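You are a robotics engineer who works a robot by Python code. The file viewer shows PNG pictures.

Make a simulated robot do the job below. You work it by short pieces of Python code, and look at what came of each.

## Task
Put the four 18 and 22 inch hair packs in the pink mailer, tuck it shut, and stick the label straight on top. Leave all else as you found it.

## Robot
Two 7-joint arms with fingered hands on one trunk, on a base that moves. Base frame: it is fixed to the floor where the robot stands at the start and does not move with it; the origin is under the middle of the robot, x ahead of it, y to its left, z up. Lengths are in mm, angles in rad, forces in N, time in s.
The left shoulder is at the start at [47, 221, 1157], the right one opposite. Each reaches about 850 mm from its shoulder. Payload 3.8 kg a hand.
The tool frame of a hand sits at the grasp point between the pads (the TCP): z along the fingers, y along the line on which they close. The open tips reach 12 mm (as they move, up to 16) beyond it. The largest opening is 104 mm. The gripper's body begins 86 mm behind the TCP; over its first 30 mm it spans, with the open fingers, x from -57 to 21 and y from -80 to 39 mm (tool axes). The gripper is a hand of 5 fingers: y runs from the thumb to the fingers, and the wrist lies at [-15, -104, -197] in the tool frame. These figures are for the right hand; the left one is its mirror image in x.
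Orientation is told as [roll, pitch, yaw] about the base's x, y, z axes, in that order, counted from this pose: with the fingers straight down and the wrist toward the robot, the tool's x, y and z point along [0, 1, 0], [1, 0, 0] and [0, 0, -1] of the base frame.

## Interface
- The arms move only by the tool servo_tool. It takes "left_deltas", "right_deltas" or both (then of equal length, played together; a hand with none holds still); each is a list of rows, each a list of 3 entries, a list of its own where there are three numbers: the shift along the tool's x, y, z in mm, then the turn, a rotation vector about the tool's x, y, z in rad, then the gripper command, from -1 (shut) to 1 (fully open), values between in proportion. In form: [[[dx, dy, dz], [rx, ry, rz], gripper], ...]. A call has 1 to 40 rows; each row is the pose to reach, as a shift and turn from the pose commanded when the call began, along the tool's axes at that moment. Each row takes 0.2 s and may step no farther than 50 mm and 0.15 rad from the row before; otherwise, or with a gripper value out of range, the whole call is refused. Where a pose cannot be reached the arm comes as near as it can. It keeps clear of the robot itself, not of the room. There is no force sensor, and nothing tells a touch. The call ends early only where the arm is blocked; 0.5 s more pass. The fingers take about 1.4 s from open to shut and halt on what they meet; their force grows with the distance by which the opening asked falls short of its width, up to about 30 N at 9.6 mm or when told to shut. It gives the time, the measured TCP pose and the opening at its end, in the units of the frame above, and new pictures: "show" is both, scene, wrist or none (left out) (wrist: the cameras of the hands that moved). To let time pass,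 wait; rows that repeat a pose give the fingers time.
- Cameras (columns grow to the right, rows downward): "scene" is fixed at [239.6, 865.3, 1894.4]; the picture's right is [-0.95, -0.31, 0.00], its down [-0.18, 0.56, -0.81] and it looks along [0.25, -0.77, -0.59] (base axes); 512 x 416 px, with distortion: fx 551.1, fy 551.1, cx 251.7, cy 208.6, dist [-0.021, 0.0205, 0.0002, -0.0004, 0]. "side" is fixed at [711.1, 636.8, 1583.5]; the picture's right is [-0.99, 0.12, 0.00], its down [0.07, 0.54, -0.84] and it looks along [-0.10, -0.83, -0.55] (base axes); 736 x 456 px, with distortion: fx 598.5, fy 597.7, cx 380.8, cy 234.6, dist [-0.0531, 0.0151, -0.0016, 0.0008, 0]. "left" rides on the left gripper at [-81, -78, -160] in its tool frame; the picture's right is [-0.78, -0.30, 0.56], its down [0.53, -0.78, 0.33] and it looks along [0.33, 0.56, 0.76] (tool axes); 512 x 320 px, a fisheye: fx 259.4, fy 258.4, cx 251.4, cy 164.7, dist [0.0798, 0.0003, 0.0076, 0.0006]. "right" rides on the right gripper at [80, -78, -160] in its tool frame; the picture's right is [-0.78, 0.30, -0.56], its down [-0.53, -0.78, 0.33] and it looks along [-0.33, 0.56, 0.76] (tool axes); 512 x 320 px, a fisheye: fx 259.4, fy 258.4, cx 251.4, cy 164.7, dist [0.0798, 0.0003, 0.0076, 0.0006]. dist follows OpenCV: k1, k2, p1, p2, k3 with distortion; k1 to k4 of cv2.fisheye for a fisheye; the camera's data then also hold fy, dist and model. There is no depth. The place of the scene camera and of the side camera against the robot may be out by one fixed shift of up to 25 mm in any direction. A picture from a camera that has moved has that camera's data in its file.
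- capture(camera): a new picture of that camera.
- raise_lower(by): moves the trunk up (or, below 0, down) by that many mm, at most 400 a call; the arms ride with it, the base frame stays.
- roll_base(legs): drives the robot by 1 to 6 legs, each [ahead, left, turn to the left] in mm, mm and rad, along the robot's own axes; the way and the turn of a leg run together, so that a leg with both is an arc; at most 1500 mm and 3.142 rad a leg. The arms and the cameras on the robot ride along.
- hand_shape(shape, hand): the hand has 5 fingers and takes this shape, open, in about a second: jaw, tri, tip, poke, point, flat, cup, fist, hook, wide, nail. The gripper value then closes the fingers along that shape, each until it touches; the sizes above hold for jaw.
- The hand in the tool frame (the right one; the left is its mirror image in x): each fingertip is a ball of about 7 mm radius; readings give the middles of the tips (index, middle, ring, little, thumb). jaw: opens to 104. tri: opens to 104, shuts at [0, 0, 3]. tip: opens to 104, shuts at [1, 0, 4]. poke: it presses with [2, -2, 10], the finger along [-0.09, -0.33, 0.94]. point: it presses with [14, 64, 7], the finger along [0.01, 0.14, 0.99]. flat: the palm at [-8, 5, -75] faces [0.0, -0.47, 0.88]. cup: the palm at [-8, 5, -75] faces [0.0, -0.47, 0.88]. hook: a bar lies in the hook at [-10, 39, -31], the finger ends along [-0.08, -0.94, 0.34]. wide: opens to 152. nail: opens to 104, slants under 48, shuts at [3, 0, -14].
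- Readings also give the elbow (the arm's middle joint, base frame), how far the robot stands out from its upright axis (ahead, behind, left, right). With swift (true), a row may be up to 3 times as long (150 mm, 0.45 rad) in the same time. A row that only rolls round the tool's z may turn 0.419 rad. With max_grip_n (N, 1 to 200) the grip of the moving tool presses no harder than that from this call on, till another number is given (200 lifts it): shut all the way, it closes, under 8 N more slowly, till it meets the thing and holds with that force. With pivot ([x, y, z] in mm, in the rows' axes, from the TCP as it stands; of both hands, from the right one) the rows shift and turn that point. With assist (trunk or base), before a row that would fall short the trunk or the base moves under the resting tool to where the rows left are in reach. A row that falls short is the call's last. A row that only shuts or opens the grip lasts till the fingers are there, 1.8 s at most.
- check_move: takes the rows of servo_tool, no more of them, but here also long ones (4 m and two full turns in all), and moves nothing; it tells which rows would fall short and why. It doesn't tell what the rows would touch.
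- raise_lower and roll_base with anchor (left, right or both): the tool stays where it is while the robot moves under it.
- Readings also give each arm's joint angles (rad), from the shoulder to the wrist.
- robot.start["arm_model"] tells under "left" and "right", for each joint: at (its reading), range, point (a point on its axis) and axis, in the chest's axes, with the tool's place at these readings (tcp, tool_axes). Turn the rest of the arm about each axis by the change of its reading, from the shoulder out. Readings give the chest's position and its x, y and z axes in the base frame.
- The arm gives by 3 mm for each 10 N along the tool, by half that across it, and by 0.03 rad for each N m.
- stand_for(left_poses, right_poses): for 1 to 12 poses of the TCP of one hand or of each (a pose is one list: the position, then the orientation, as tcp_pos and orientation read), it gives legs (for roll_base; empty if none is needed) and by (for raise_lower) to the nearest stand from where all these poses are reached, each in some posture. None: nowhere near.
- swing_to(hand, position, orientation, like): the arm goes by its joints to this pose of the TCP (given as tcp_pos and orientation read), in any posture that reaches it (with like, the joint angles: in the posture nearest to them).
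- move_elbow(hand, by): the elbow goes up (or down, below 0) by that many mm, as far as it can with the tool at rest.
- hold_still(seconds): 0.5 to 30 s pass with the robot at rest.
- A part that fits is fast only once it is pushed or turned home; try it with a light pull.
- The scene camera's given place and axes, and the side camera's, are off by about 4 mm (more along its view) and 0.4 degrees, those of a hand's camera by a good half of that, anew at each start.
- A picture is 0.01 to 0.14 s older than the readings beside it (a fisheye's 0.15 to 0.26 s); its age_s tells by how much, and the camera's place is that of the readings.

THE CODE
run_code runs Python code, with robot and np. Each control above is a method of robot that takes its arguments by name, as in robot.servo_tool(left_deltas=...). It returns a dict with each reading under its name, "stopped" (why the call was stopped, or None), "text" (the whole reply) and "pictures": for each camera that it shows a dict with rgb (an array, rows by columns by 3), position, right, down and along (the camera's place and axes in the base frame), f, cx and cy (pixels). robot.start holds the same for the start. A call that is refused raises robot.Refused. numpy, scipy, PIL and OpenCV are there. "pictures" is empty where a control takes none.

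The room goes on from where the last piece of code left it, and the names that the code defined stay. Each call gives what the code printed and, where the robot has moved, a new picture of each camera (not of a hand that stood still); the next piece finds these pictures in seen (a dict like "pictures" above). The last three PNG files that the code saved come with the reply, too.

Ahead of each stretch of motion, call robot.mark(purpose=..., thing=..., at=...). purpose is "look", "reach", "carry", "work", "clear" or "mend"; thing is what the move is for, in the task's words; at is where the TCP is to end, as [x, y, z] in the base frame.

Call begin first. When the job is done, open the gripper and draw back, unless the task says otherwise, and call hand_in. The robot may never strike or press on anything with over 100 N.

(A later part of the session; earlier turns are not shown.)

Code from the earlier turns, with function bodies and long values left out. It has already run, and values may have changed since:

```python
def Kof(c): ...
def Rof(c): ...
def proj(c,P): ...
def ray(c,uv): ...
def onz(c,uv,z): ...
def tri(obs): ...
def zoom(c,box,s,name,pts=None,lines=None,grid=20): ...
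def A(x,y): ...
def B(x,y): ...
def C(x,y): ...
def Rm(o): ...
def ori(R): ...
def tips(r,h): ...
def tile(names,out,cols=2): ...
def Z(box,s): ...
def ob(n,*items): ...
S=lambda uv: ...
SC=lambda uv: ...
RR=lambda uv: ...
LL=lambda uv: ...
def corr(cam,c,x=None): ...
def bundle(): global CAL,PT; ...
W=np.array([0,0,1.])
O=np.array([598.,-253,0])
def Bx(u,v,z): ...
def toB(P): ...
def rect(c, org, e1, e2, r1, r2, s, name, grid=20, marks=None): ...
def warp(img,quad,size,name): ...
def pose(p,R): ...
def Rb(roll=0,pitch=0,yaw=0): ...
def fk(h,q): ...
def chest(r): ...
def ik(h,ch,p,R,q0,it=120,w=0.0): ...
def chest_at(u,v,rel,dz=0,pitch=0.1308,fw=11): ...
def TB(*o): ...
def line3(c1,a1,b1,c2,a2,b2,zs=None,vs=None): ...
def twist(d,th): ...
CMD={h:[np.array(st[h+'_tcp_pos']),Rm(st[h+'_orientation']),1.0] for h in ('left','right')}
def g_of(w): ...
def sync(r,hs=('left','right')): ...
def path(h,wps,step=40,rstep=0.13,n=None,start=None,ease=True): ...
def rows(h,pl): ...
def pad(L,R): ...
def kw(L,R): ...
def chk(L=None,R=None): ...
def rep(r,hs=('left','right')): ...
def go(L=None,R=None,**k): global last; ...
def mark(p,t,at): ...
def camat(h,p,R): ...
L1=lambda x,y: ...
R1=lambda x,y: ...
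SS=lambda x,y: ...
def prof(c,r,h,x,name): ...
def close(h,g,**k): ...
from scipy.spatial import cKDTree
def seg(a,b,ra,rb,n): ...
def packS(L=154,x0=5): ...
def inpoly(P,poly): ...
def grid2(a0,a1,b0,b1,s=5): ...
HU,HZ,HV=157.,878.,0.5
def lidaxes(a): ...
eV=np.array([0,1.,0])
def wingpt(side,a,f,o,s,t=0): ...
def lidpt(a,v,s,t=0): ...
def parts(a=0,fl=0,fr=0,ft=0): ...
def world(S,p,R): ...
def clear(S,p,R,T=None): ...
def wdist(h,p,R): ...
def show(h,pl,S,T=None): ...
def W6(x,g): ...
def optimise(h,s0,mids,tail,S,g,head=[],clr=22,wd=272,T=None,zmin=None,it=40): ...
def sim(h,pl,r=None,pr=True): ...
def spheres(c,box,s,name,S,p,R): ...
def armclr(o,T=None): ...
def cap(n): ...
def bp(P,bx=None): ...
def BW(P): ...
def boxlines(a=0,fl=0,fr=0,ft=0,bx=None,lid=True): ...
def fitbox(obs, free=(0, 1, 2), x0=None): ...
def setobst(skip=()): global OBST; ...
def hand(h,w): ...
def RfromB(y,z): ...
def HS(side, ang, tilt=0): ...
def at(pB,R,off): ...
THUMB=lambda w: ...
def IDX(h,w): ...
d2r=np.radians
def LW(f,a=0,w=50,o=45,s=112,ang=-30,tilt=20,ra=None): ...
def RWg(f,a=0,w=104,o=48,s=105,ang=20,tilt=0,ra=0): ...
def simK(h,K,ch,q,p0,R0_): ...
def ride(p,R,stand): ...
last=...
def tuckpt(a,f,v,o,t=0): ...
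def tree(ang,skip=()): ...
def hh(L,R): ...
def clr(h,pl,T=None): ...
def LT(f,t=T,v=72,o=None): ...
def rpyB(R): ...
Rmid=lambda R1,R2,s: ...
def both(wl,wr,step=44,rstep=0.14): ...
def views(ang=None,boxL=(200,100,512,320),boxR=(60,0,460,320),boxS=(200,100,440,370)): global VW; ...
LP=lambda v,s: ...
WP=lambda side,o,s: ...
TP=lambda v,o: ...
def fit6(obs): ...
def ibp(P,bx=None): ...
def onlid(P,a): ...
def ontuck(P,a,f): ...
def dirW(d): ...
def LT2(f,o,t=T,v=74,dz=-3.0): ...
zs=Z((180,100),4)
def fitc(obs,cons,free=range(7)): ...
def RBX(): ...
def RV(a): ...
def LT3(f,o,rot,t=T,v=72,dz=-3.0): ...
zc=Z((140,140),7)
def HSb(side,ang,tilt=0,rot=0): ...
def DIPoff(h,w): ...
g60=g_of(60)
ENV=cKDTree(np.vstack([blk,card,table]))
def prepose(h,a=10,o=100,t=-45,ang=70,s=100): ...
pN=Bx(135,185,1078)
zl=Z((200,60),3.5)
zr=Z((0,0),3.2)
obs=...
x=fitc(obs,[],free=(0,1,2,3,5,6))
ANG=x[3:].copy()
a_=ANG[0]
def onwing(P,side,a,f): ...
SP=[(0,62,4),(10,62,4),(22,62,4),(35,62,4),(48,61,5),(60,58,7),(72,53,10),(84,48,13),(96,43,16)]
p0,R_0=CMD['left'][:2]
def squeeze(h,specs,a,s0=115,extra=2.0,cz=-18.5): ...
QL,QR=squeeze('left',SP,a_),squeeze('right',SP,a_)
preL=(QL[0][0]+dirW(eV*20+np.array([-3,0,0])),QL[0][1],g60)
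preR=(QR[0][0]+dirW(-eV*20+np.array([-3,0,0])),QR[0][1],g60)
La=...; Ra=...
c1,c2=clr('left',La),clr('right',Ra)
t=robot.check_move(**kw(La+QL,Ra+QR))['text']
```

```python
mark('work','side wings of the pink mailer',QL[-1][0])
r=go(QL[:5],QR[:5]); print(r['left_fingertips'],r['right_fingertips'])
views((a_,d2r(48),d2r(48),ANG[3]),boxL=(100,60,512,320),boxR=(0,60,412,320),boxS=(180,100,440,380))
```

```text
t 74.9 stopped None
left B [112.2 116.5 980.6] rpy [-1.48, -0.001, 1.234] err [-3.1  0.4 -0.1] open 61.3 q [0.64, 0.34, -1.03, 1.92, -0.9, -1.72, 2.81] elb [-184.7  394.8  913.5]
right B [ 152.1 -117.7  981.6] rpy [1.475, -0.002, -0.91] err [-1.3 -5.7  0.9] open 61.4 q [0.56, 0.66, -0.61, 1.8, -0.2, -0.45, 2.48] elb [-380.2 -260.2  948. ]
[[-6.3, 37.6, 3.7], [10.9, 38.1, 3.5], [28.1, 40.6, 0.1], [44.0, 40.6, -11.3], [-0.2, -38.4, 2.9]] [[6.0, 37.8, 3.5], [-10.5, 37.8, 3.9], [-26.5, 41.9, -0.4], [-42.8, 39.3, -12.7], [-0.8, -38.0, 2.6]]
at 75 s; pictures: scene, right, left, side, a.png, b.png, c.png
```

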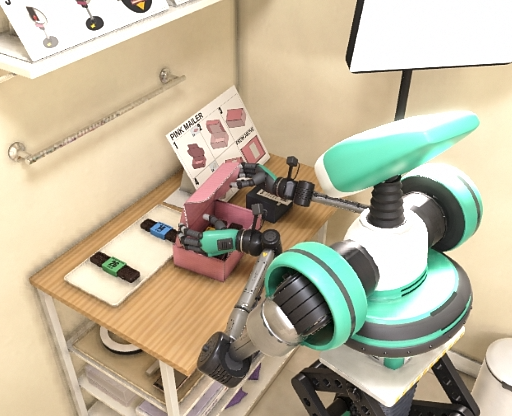

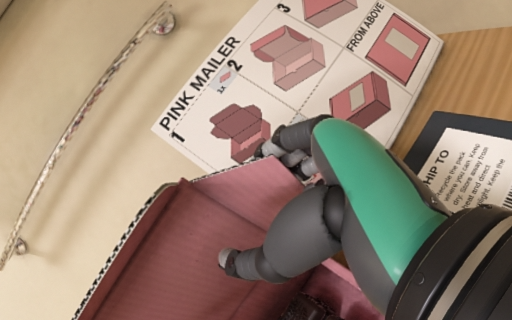

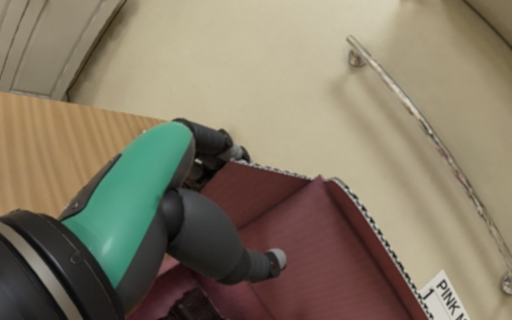

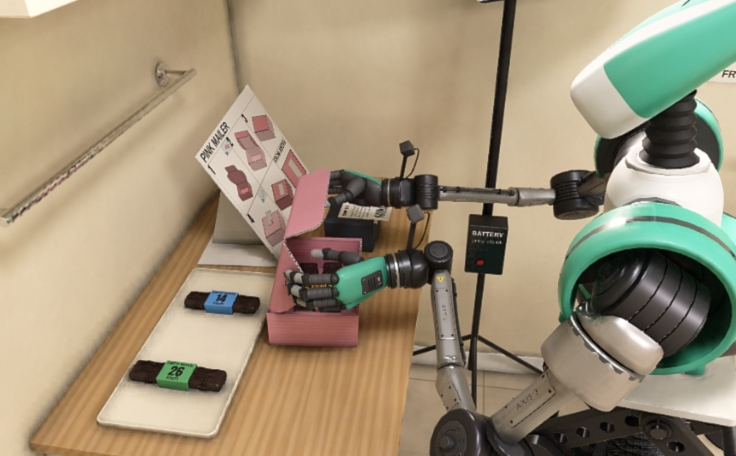

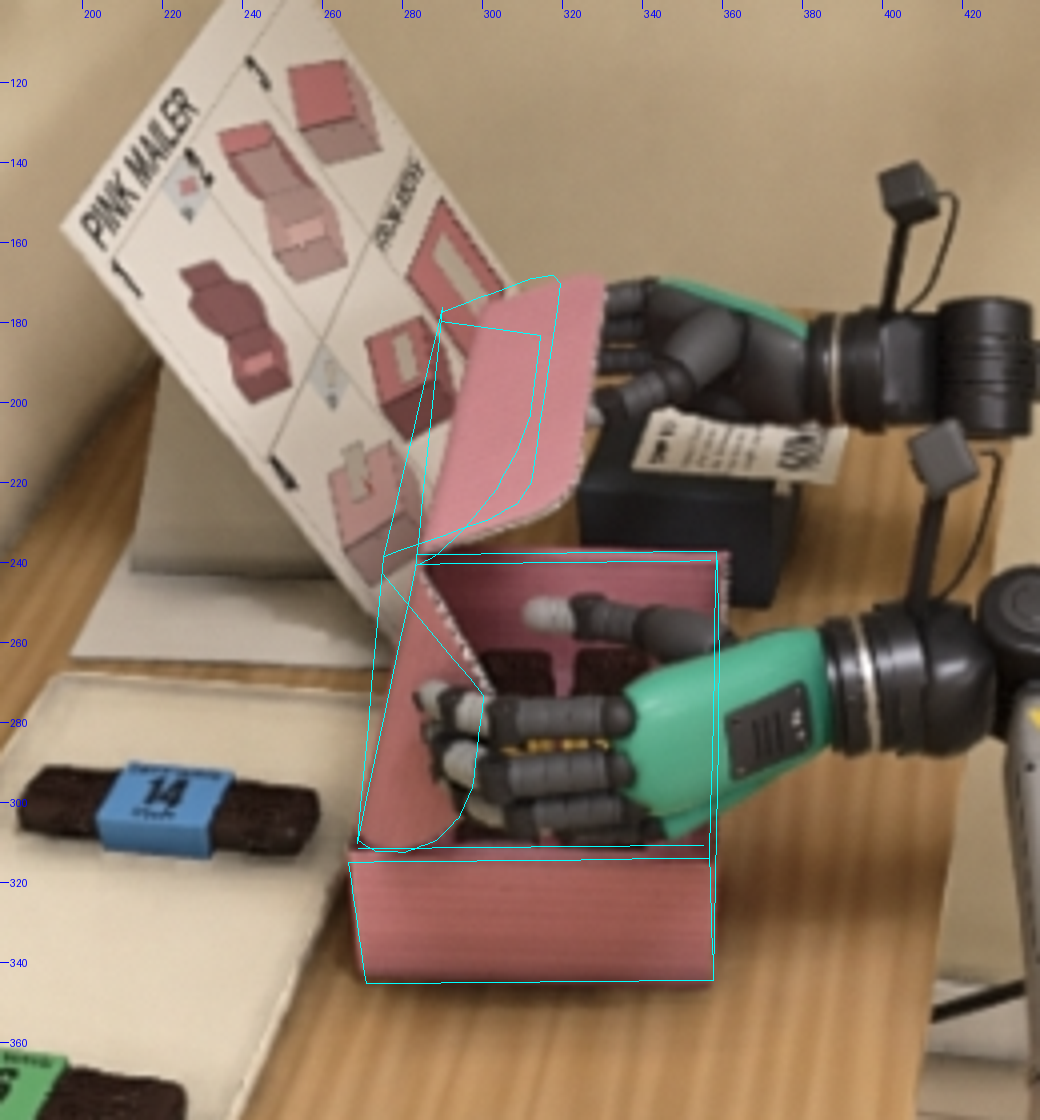

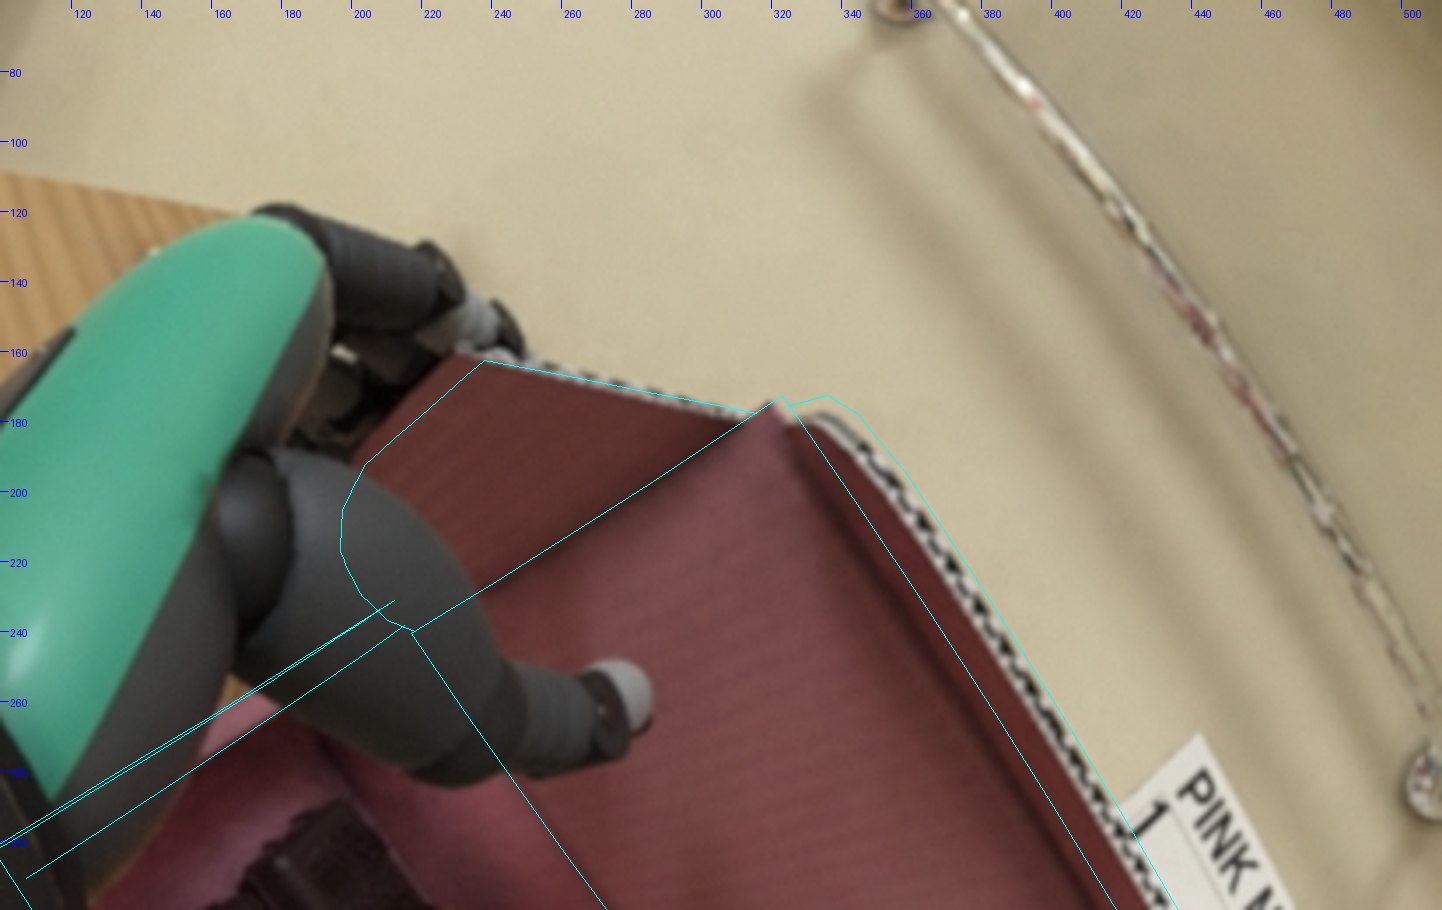

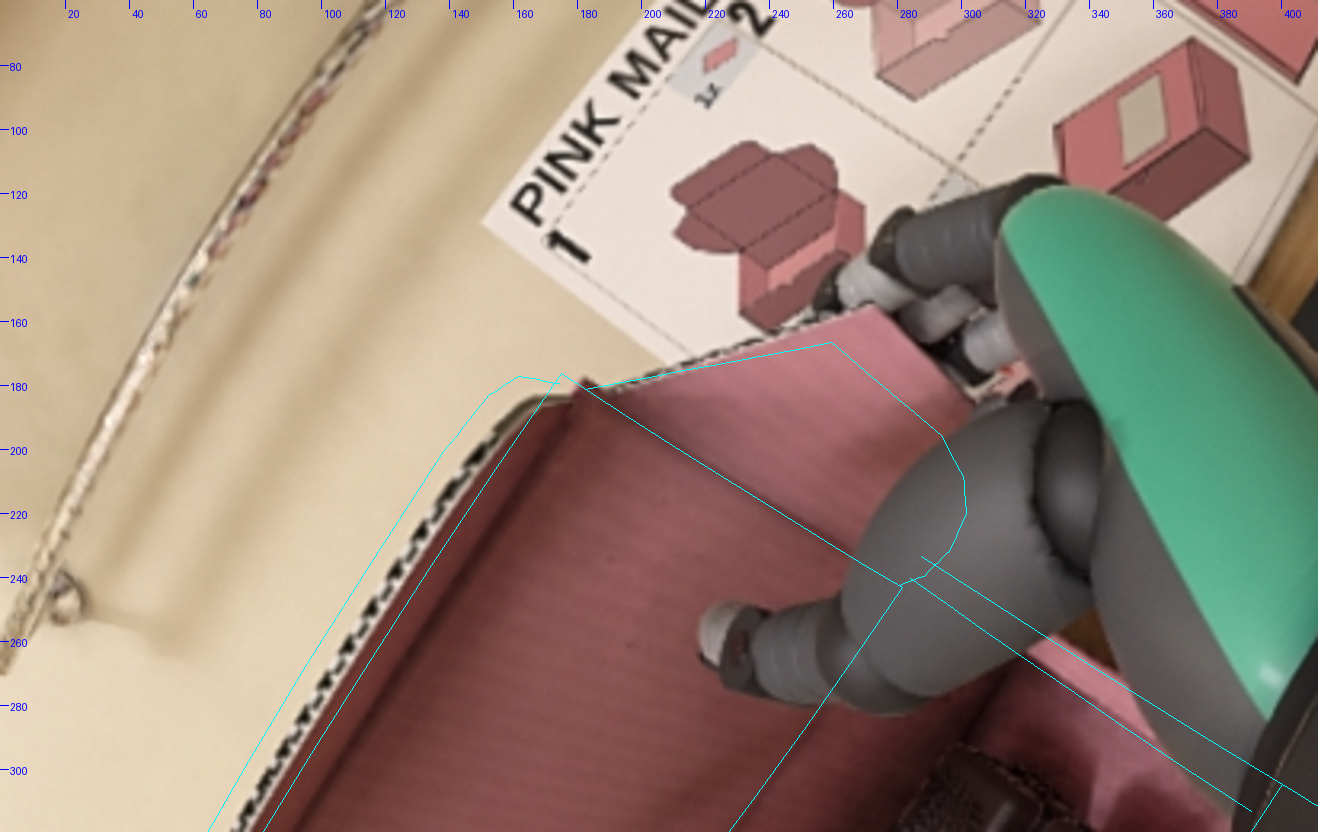

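```python
zl=Z((100,60),3.5); zr=Z((0,60),3.2)
obs=[(VW['right'],zr(873,303),WP(-1,65,124)),(VW['right'],zr(586,380),LP(-110.5,153)),(VW['left'],zl(458,354),WP(1,65,124)),(VW['left'],zl(772,402),LP(110.5,153)),
(VW['side'],zs(729,551),(0,-123.5,878)),(VW['side'],zs(713,983),(0,123.5,805)),(VW['side'],zs(364,980),(159,123.5,805)),(VW['side'],zs(348,857),(159,123.5,878)),(VW['side'],zs(421,553),LP(110.5,153)),(VW['side'],zs(603,279),TP(-102,60)),(VW['side'],zs(566,502),TP(102,60))]
x=fitc(obs,[]); BOX=x[:3].copy(); ANG=x[3:].copy(); setobst()
print([onwing(p,1,ANG[0],ANG[1]) for p in toB(tips(last,'left'))[:4]],[onwing(p,-1,ANG[0],ANG[2]) for p in toB(tips(last,'right'))[:4]])
zoom(VW['side'],(220,130,440,380),4.5,'a.png',lines=boxlines(*ANG))
```

```text
fit [43.5 -2. ] deg [ 8.  14.1 40.4 32.3 55.1] res [ 0.1 -0.   1.5  2.   0.2  0.  -1.4  5.9  0.1  0.2  0.3 -0.6  1.  -0.4  0.7  0.  -2.2  2.3 -3.5  0.3 -4.6  1. ]
[array([ 44.6, 117.6,   8. ]), array([ 49. , 101.4,   4.7]), array([57.2, 85.8,  2.1]), array([71.1, 74.2, -5.2])] [array([ 41.3, 116.4,   8.7]), array([ 44.5, 100.7,   4.8]), array([53.5, 86.3,  2.6]), array([66.2, 75. , -8.8])]
at 75 s; pictures: a.png
```

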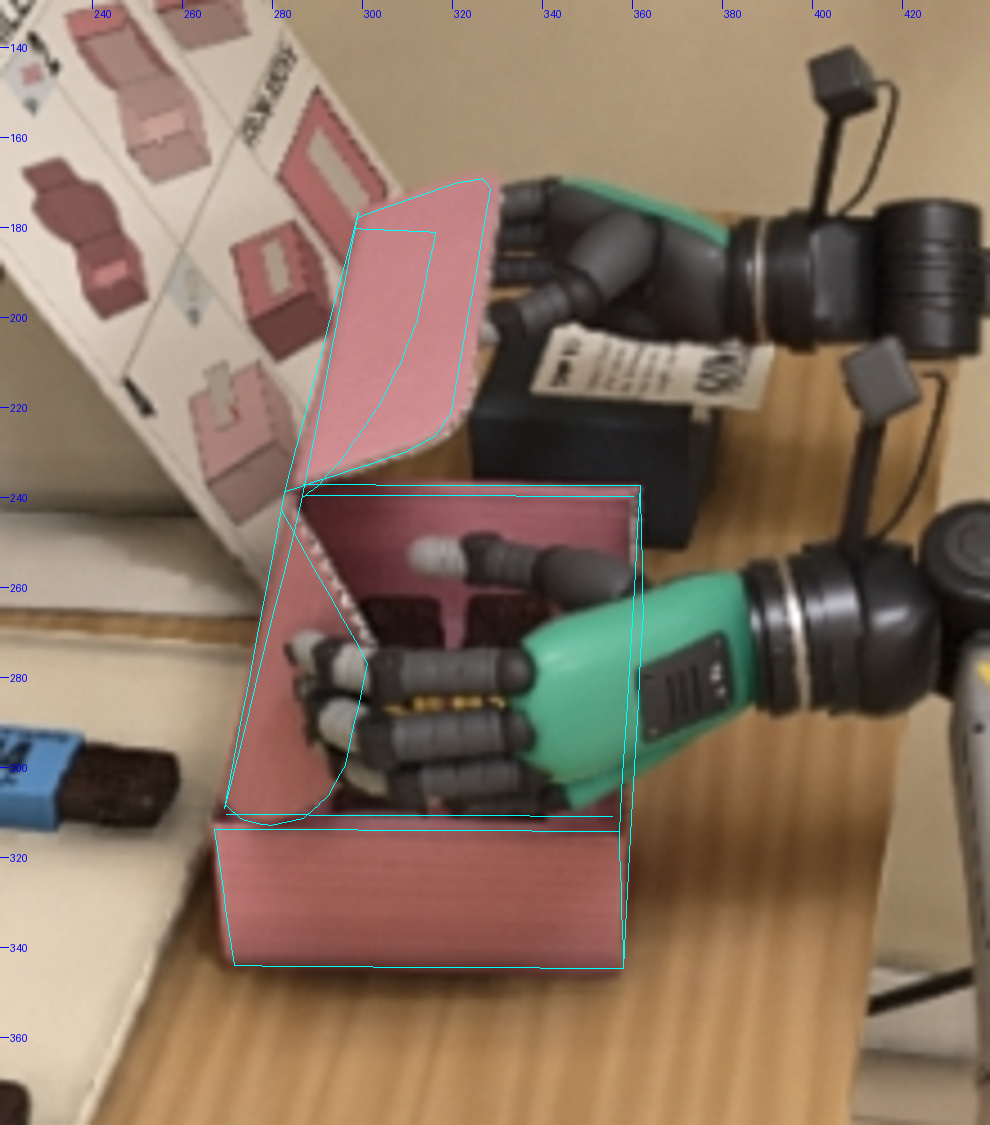

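```python
a_=d2r(15.5)
def wingpose(h,a,f,ang,tilt,o=44,s=117,w=60,extra=4.0):
    side=1 if h=='left' else -1; R=HSb(side,ang,tilt)
    return at(bp(wingpt(side,d2r(a),d2r(f),o,s,8.5-extra)),R,IDX(h,w)),R,g_of(w)
SP2=[(52,58,10,3),(63,54,14,4),(74,50,17,4.5),(85,46,20,5),(95,42,22,5)]
QL=[wingpose('left',15.5,f,an,ti,extra=ex) for f,an,ti,ex in SP2]; QR=[wingpose('right',15.5,f,an,ti,extra=ex+1) for f,an,ti,ex in SP2]
print(toB(CMD['left'][0]),[toB(p) for p,_,_ in QL]); print(toB(CMD['right'][0]),[toB(p) for p,_,_ in QR])
for (f,_,_,_),l_,r_ in zip(SP2,QL,QR):
    Tt=tree((a_,d2r(f),d2r(f),d2r(58))); d=clear(hand('right',60),*r_[:2],Tt); print(f,np.array([d[i*8:i*8+8].min() for i in range(4)]),d[32:].min().round(1),hh([l_],[r_]))
t=robot.check_move(**kw(QL,QR))['text']; print(t)
if 'every row' in t:
    r=go(QL,QR); print(r['left_fingertips'],r['right_fingertips'])
    views((a_,d2r(95),d2r(95),d2r(58)),boxL=(100,60,512,320),boxR=(0,60,412,320),boxS=(180,100,440,380))
```

```text
[115.3 116.1 980.7] [array([ 99.8, 110. , 977.1]), array([ 92.8, 103.4, 975.9]), array([ 87.8,  96.6, 975.1]), array([ 84.7,  89.6, 974.8]), array([ 83.3,  83.9, 974.8])]
[ 153.4 -112.1  980.7] [array([ 130.9, -114.1,  977. ]), array([ 122.4, -109.6,  975.8]), array([ 115.9, -104.4,  975. ]), array([111.2, -98.5, 974.8]), array([108.4, -93.3, 974.8])]
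52 [-3.  -6.1 -5.7  7. ] 52.4 [146.3]
63 [-4.  -4.9 -5.3 10.1] 53.2 [137.8]
74 [-4.4 -3.2 -1.6 14.3] 55.3 [128.6]
85 [-4.9 -1.6  3.4 19.6] 50.8 [118.8]
95 [-5.   0.   8.  25.1] 46.9 [111.4]
every row is in reach
left fingertips at the last pose, as now bent (base frame): [[732.0, -179.0, 980.0], [729.0, -173.0, 964.0], [725.0, -164.0, 951.0], [714.0, -151.0, 941.0], [669.0, -219.0, 975.0]]
right fingertips at the last pose, as now bent (base frame): [[706.0, -396.0, 980.0], [700.0, -401.0, 964.0], [696.0, -409.0, 951.0], [681.0, -418.0, 940.0], [654.0, -342.0, 975.0]]
t 77.1 stopped None
left B [ 81.6  84.5 975.6] rpy [-1.19, -0.003, 0.878] err [-1.7  0.6  0.8] open 62.2 q [0.57, 0.42, -0.92, 2.17, -0.56, -1.56, 2.42] elb [-196.8  423.5  912.6]
right B [106.7 -96.9 975.4] rpy [1.192, 0.0, -0.6] err [-1.8 -3.6  0.6] open 61.6 q [0.96, 1.04, -1.05, 1.9, 0.51, -0.36, 2.06] elb [-384.7 -331.5 1053.4]
[[-5.6, 42.3, 3.7], [9.8, 36.9, 4.5], [27.0, 37.2, -0.2], [41.7, 38.5, -12.1], [-0.2, -38.4, 2.9]] [[5.2, 40.2, 4.1], [-10.5, 37.8, 3.9], [-27.3, 36.2, -0.3], [-43.2, 39.9, -12.2], [-0.8, -38.0, 2.6]]
at 77 s; pictures: scene, right, left, side, a.png, b.png, c.png
```

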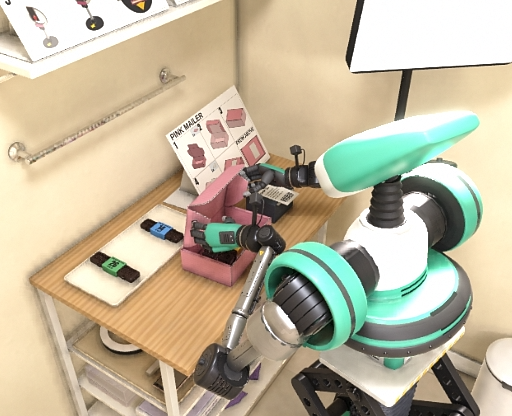

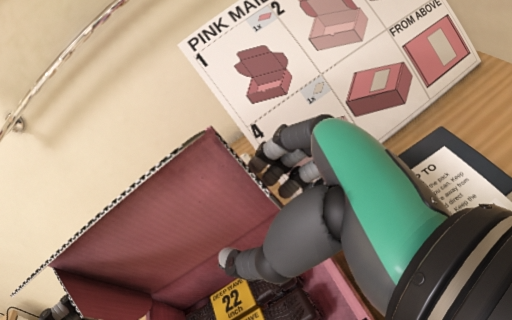

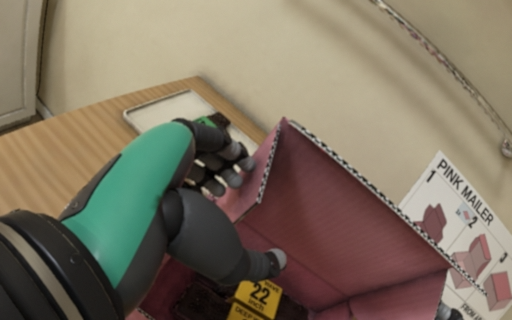

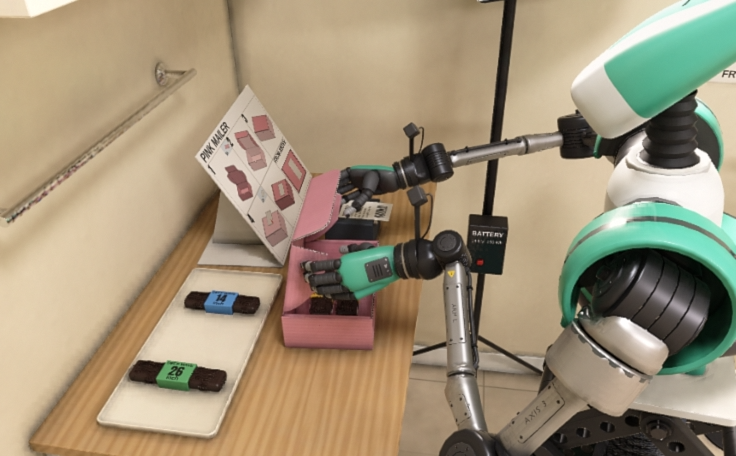

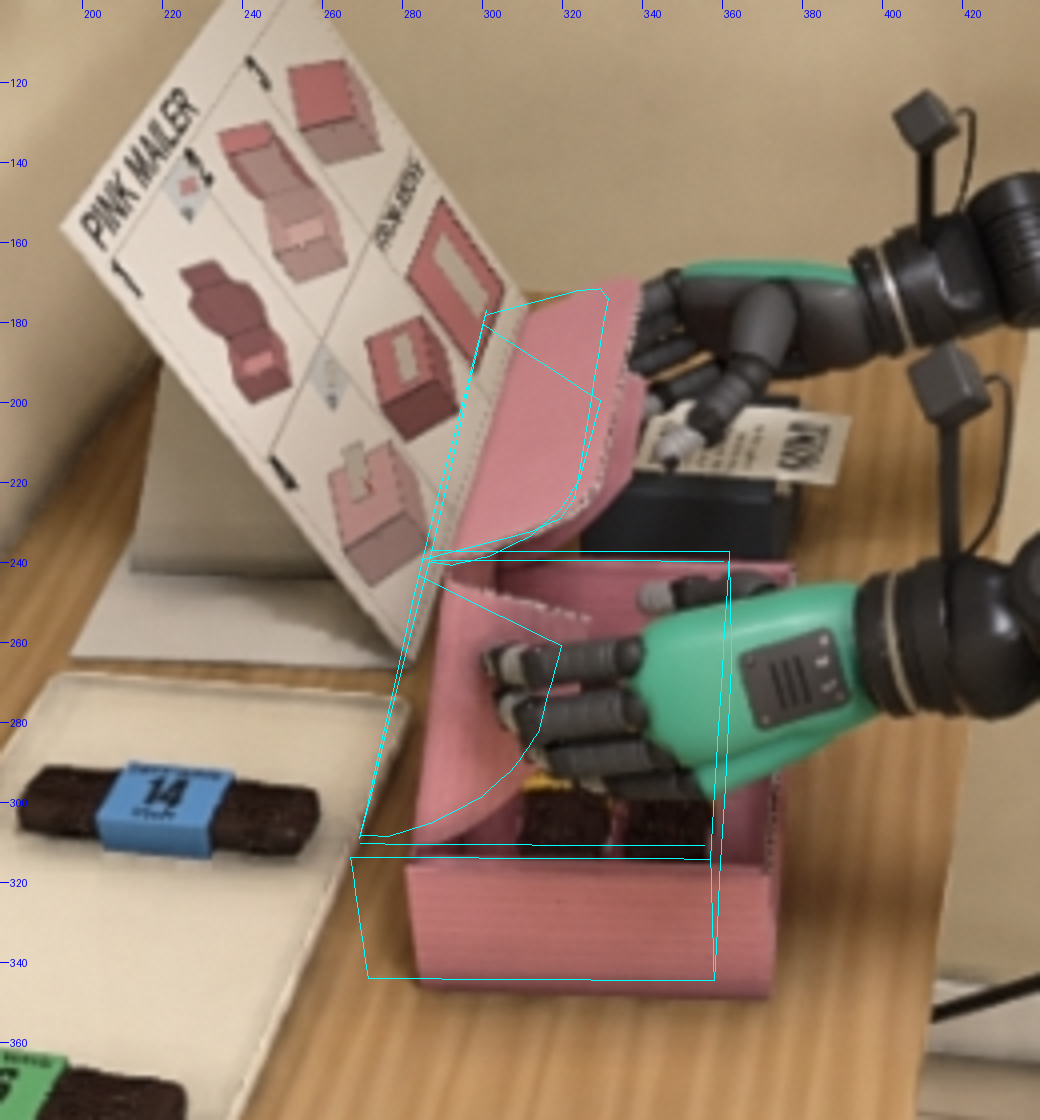

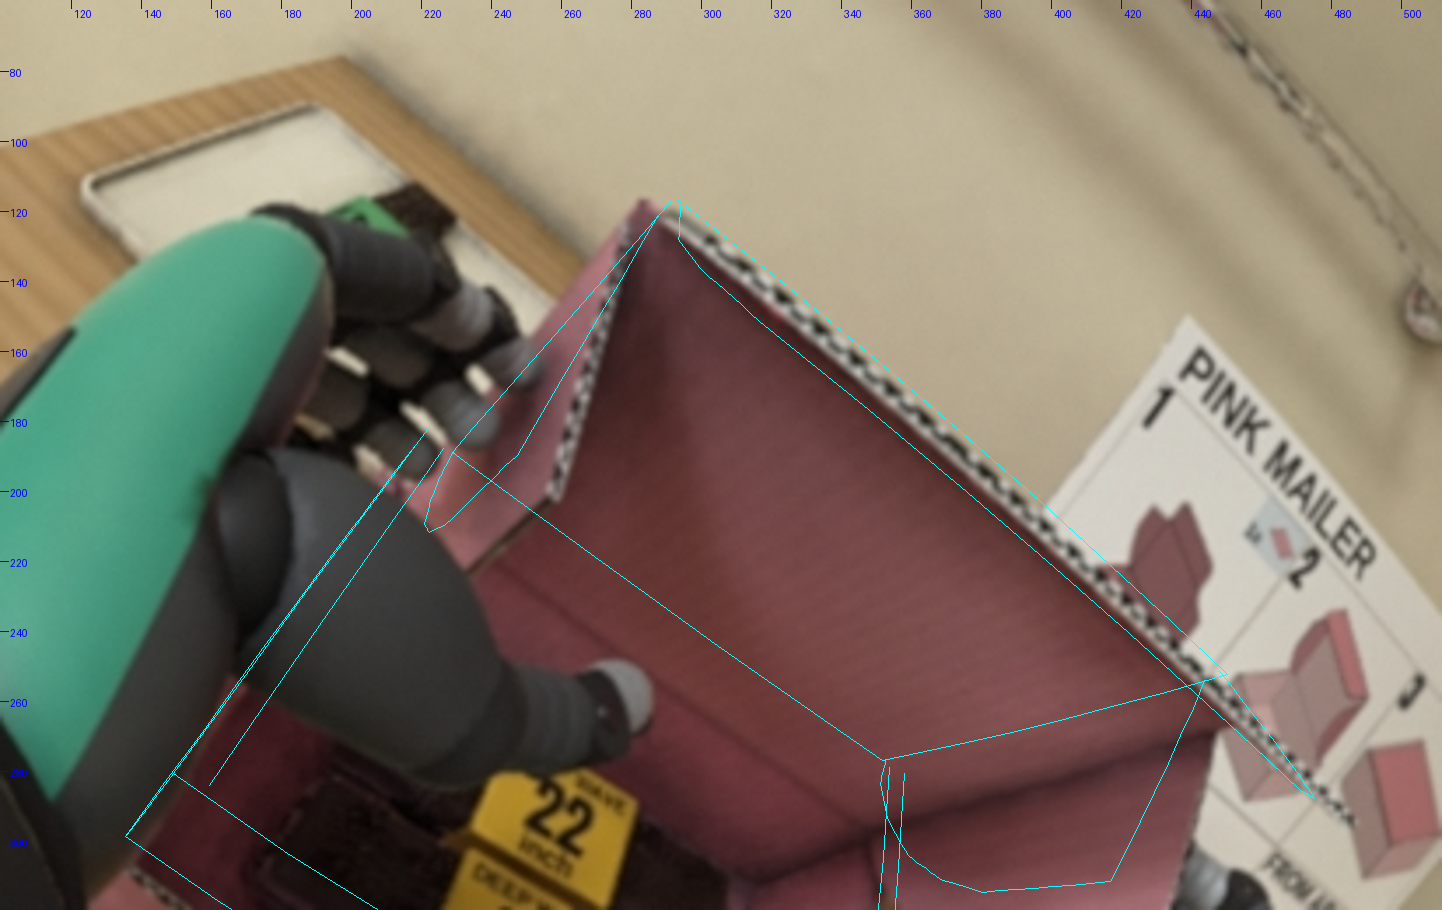

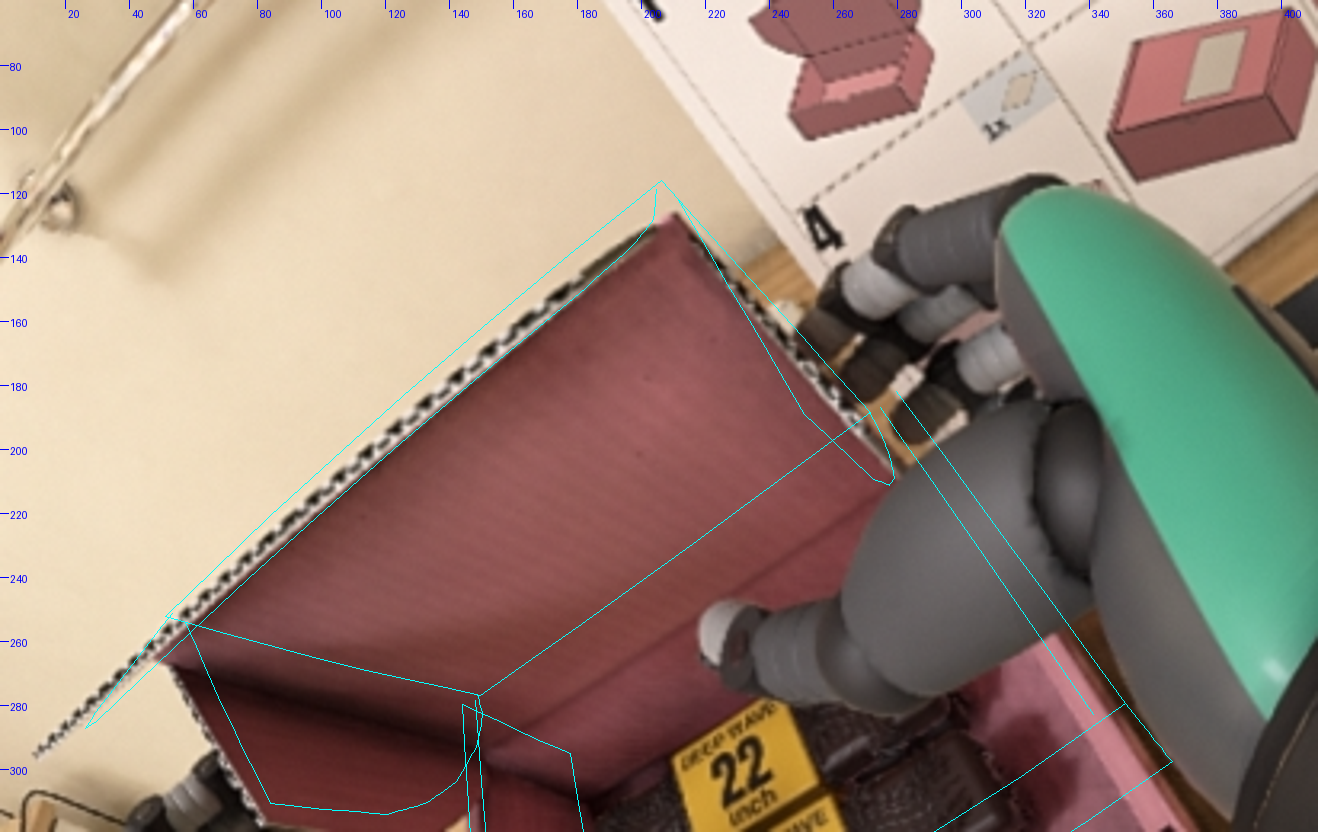

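```python
VW['scene']=cap('scene')
obs=[(VW['right'],zr(677,212),LP(-110.5,153)),(VW['right'],zr(156,660),LP(110.5,153)),(VW['right'],zr(893,472),WP(-1,65,124)),(VW['right'],zr(36,757),TP(102,60)),(VW['right'],zr(482,752),LP(110.5,0)),
(VW['left'],zl(556,500),WP(1,65,124)),(VW['left'],zl(645,200),LP(110.5,153)),(VW['left'],zl(1357,826),TP(-102,60)),(VW['left'],zl(868,835),LP(-110.5,0)),
(VW['side'],zs(796,564),(0,-123.5,878)),(VW['side'],zs(771,998),(0,123.5,805)),(VW['side'],zs(419,991),(159,123.5,805)),(VW['side'],zs(406,868),(159,123.5,878)),(VW['side'],zs(775,874),(0,123.5,878)),(VW['side'],zs(450,563),LP(110.5,153)),(VW['side'],zs(637,283),TP(-102,60)),(VW['side'],zs(592,620),WP(1,65,124)),(VW['side'],zs(644,378),WP(-1,65,124))]
ANG[1:3]=d2r(92)
x=fitc(obs,[]); BOX=x[:3].copy(); ANG=x[3:].copy(); setobst()
print([onwing(p,1,ANG[0],ANG[1]) for p in toB(tips(last,'left'))[:4]],[onwing(p,-1,ANG[0],ANG[2]) for p in toB(tips(last,'right'))[:4]])
zoom(VW['side'],(220,130,440,380),4.5,'a.png',lines=boxlines(*ANG));zoom(VW['scene'],(140,140,300,300),7,'b.png',lines=boxlines(*ANG));zoom(VW['left'],(100,60,512,320),3.5,'c.png',lines=boxlines(*ANG))
```

```text
fit [12.2  0.8] deg [  5.7  10.6 110.7  79.3  56.1] res [ -6.    3.   -3.   -2.8  -9.1 -11.8  -0.9   0.1  -1.1  -1.8  -0.3   0.4   1.3  -0.1   0.1   3.    0.7  -2.1   0.2  -0.3  -0.3  -0.3   0.9  -1.6   0.4  -1.3
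  -1.8   0.1   0.4   0.4   0.5  -1.    0.9  -1.    2.2  -0.3]
[array([ 24.4, 108.1,   8.3]), array([33.8, 95.1, 11.5]), array([40.1, 82.5, 22.4]), array([47. , 75.4, 38.6])] [array([ 20.2, 106. ,   6.6]), array([28.9, 92.7,  8. ]), array([40.2, 80.4, 12.7]), array([52.7, 71.6, 25.9])]
at 79 s; pictures: a.png, b.png, c.png
```

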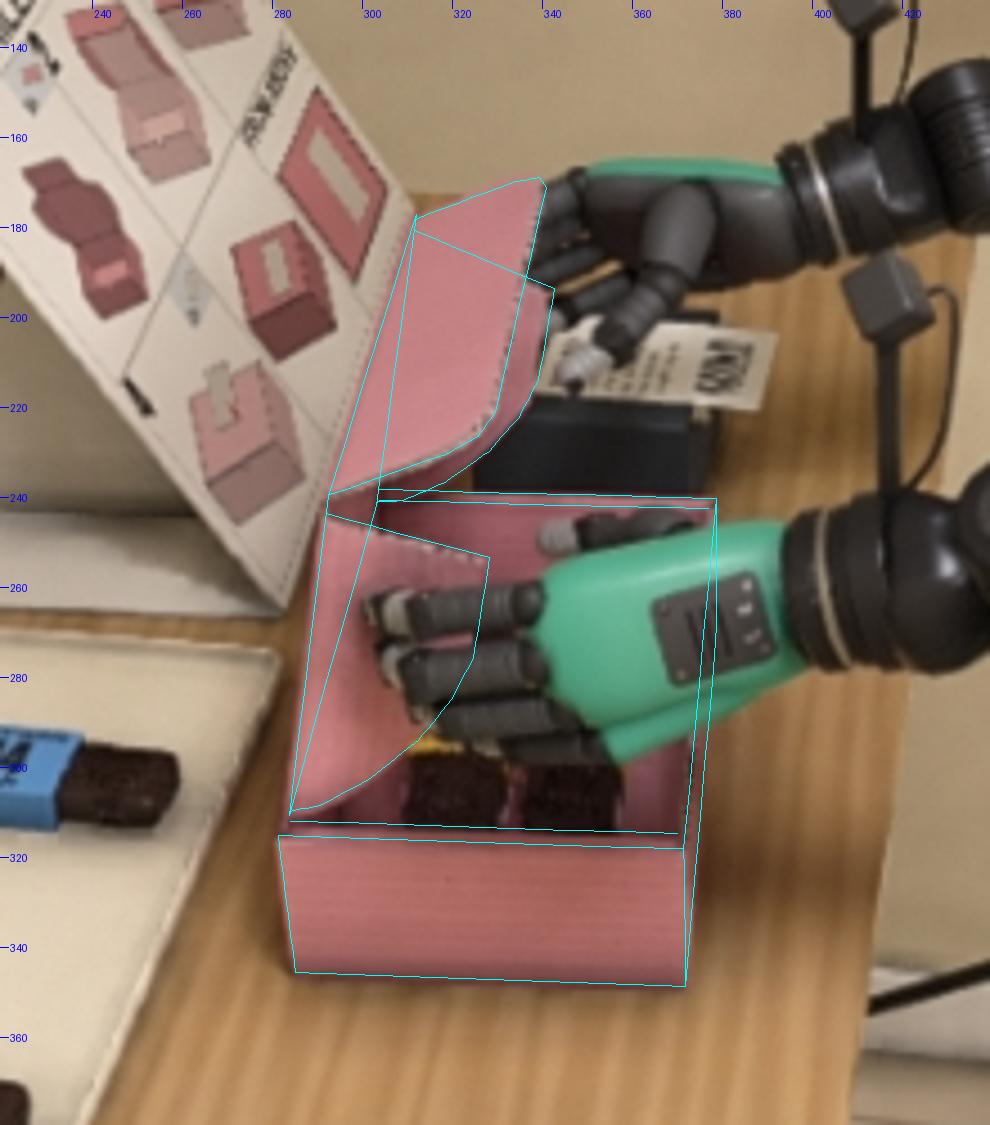

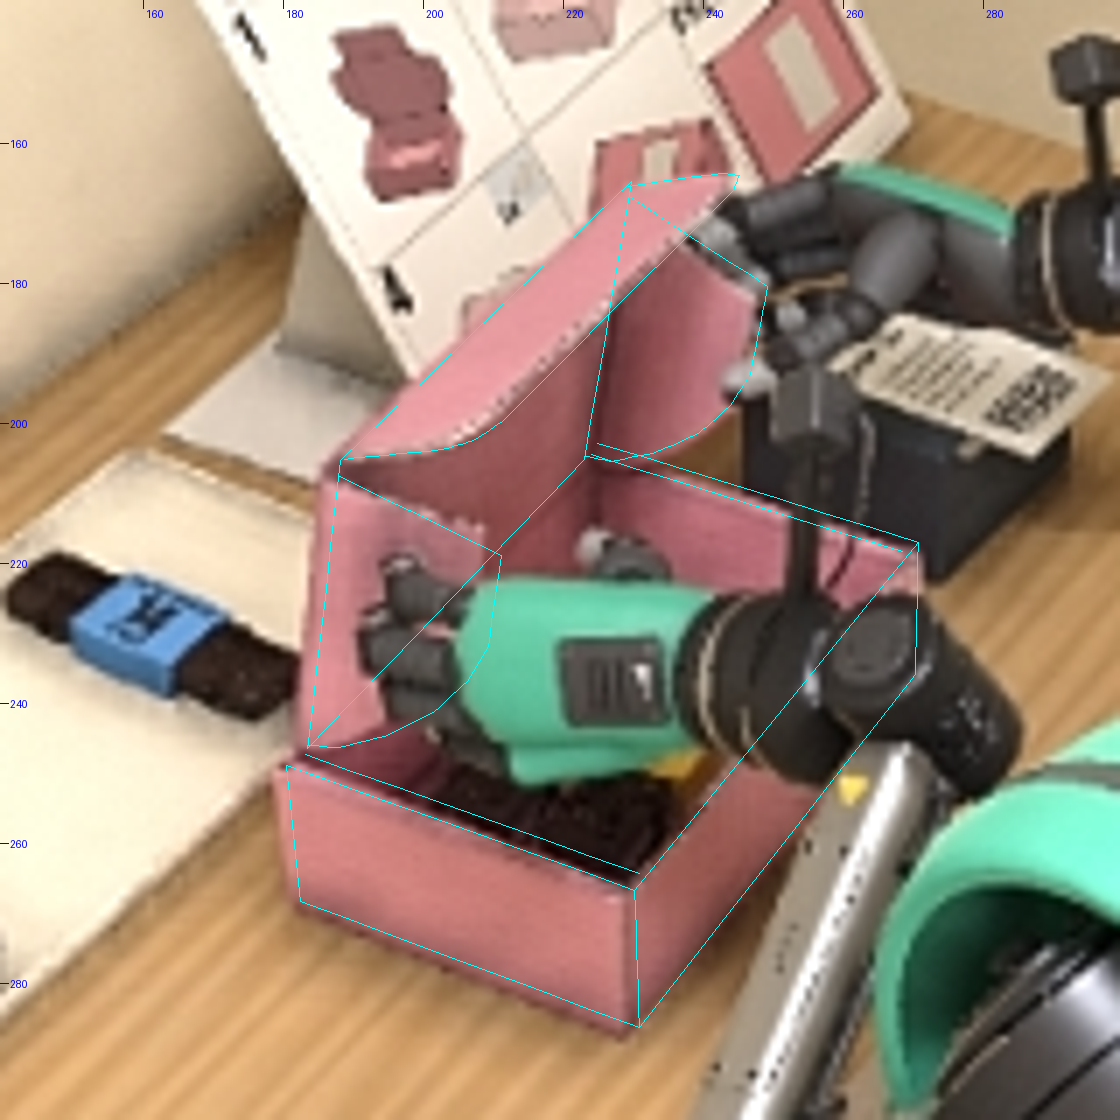

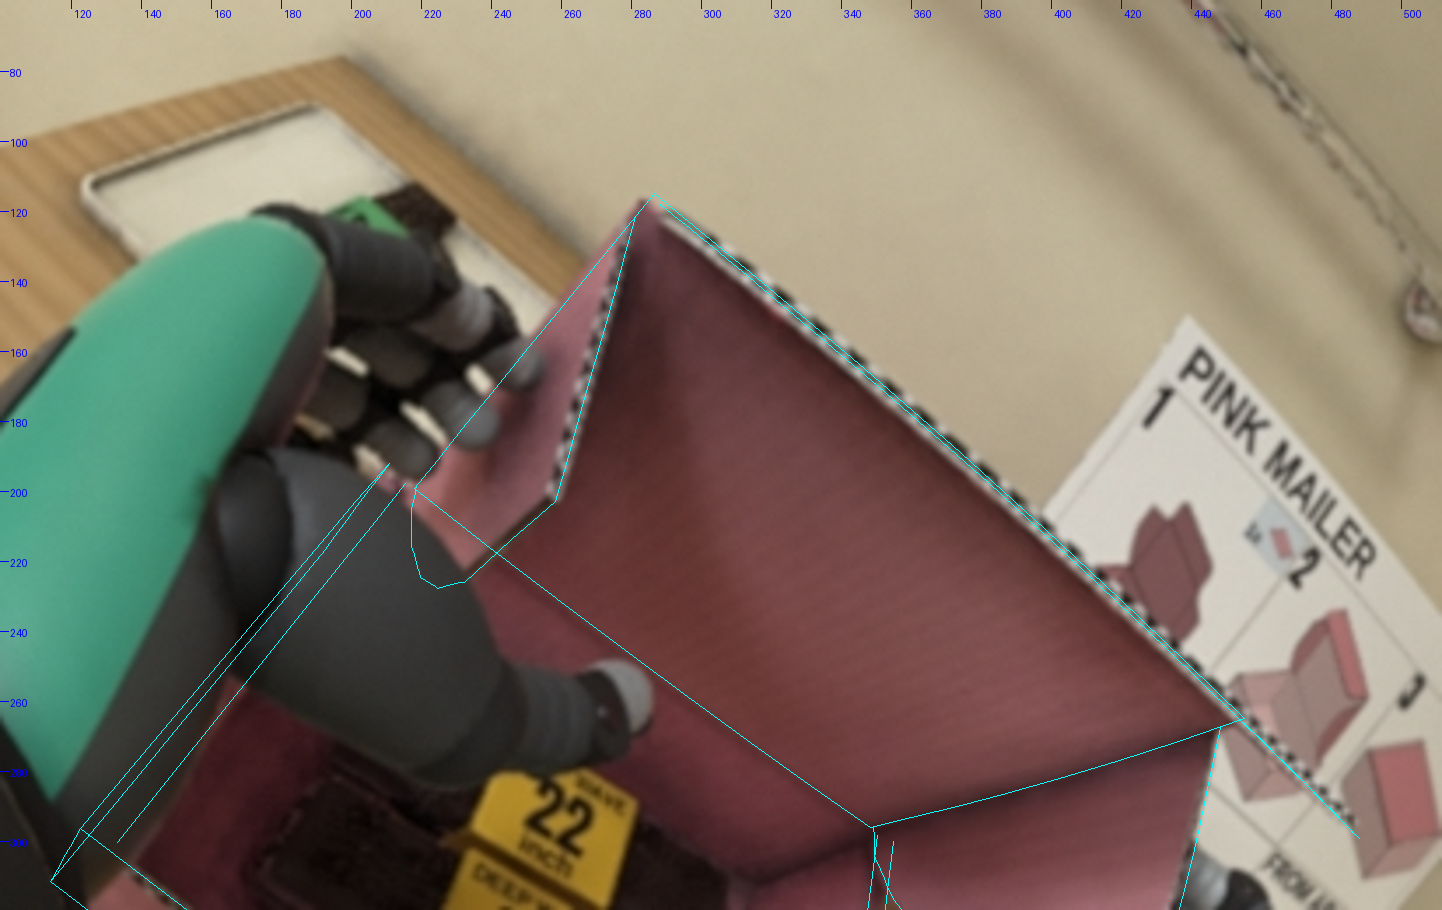

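```python
obs2=[o_ for i,o_ in enumerate(obs) if i!=2]+[(VW['scene'],zc(627,892),(0,123.5,878)),(VW['scene'],zc(628,1036),(0,123.5,805)),(VW['scene'],zc(274,764),(159,123.5,878)),(VW['scene'],zc(291,910),(159,123.5,805)),(VW['scene'],zc(918,545),(0,-123.5,878)),(VW['scene'],zc(323,468),LP(110.5,153))]
x=fitc(obs2,[]); BOX=x[:3].copy(); ANG=x[3:].copy(); setobst()
wl_=onwing(toB(tips(last,'left'))[0],1,ANG[0],ANG[1]); wr_=onwing(toB(tips(last,'right'))[0],-1,ANG[0],ANG[2]); print(wl_,wr_)
print(np.array([ibp(toB(tips(last,h))[0]) for h in ('left','right')]),np.array([ibp(toB(CMD[h][0]+CMD[h][1]@IDX(h,60))) for h in ('left','right')]))
for aa in (52,56):
  for ang in (25,32,40):
    for tilt in (5,12,20,30):
        p,R,g=wingpose('right',aa,92,ang,tilt,o=22,s=107,extra=0); S=hand('right',60)
        D={k:cKDTree(bp(v)) for k,v in parts(d2r(aa),d2r(92),d2r(92),d2r(57)).items() if k in ('tuck','front','sides','wr')}
        print(aa,ang,tilt,{k:round(clear(S,p,R,t_)[(3 if k=='wr' else 0):].min()) for k,t_ in D.items()},'env',round(clear(S,p,R,ENV).min()))
```

```text
fit [12.8  1.2] deg [  6.   10.5 111.   79.8  56.3] res [-7.   2.7 -3.2 -2.8 -0.9 -0.2 -1.5 -1.6 -0.1 -0.2  0.8 -0.8 -0.5  1.4  0.4 -3.1 -0.4 -0.3 -0.4 -0.3  0.8 -1.3  0.3 -1.  -1.8  0.2  0.1  0.6 -0.3 -1.   0.6
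 -1.1  1.5 -0.1  1.1 -0.2  1.6 -1.2  1.6  0.4  1.2 -1.1 -0.3 -0.5  2.2 -0.5]
[ 24.9 108.1   7.9] [ 21.7 106.1   7.1]
[[ 111.7  109.5  979.6]
 [ 117.9 -120.8  978.7]] [[ 109.4  104.3  978.9]
 [ 117.4 -114.8  979. ]]
52 25 5 {'wr': 2, 'tuck': 15, 'front': 36, 'sides': 7} env -5
52 25 12 {'wr': 4, 'tuck': 10, 'front': 36, 'sides': 9} env 4
52 25 20 {'wr': 6, 'tuck': 6, 'front': 37, 'sides': 13} env 14
52 25 30 {'wr': 8, 'tuck': -1, 'front': 37, 'sides': 18} env 23
52 32 5 {'wr': 2, 'tuck': 11, 'front': 35, 'sides': 7} env -1
52 32 12 {'wr': 4, 'tuck': 6, 'front': 36, 'sides': 9} env 6
52 32 20 {'wr': 6, 'tuck': 0, 'front': 36, 'sides': 12} env 14
52 32 30 {'wr': 8, 'tuck': -7, 'front': 37, 'sides': 17} env 24
52 40 5 {'wr': 2, 'tuck': 8, 'front': 35, 'sides': 5} env 7
52 40 12 {'wr': 4, 'tuck': 2, 'front': 35, 'sides': 9} env 10
52 40 20 {'wr': 5, 'tuck': -4, 'front': 35, 'sides': 12} env 16
52 40 30 {'wr': 7, 'tuck': -10, 'front': 36, 'sides': 16} env 25
56 25 5 {'wr': 2, 'tuck': 9, 'front': 30, 'sides': 1} env -11
56 25 12 {'wr': 4, 'tuck': 5, 'front': 30, 'sides': 3} env -2
56 25 20 {'wr': 6, 'tuck': 1, 'front': 31, 'sides': 7} env 7
56 25 30 {'wr': 8, 'tuck': -5, 'front': 32, 'sides': 12} env 16
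56 32 5 {'wr': 2, 'tuck': 6, 'front': 29, 'sides': 1} env -4
56 32 12 {'wr': 4, 'tuck': 1, 'front': 29, 'sides': 3} env 0
56 32 20 {'wr': 6, 'tuck': -4, 'front': 30, 'sides': 6} env 8
56 32 30 {'wr': 8, 'tuck': -8, 'front': 30, 'sides': 11} env 17
56 40 5 {'wr': 2, 'tuck': 3, 'front': 28, 'sides': 0} env 5
56 40 12 {'wr': 4, 'tuck': -3, 'front': 28, 'sides': 2} env 6
56 40 20 {'wr': 5, 'tuck': -9, 'front': 29, 'sides': 6} env 10
56 40 30 {'wr': 7, 'tuck': -10, 'front': 29, 'sides': 10} env 19
at 79 s; pictures: none, as the robot has not moved
```

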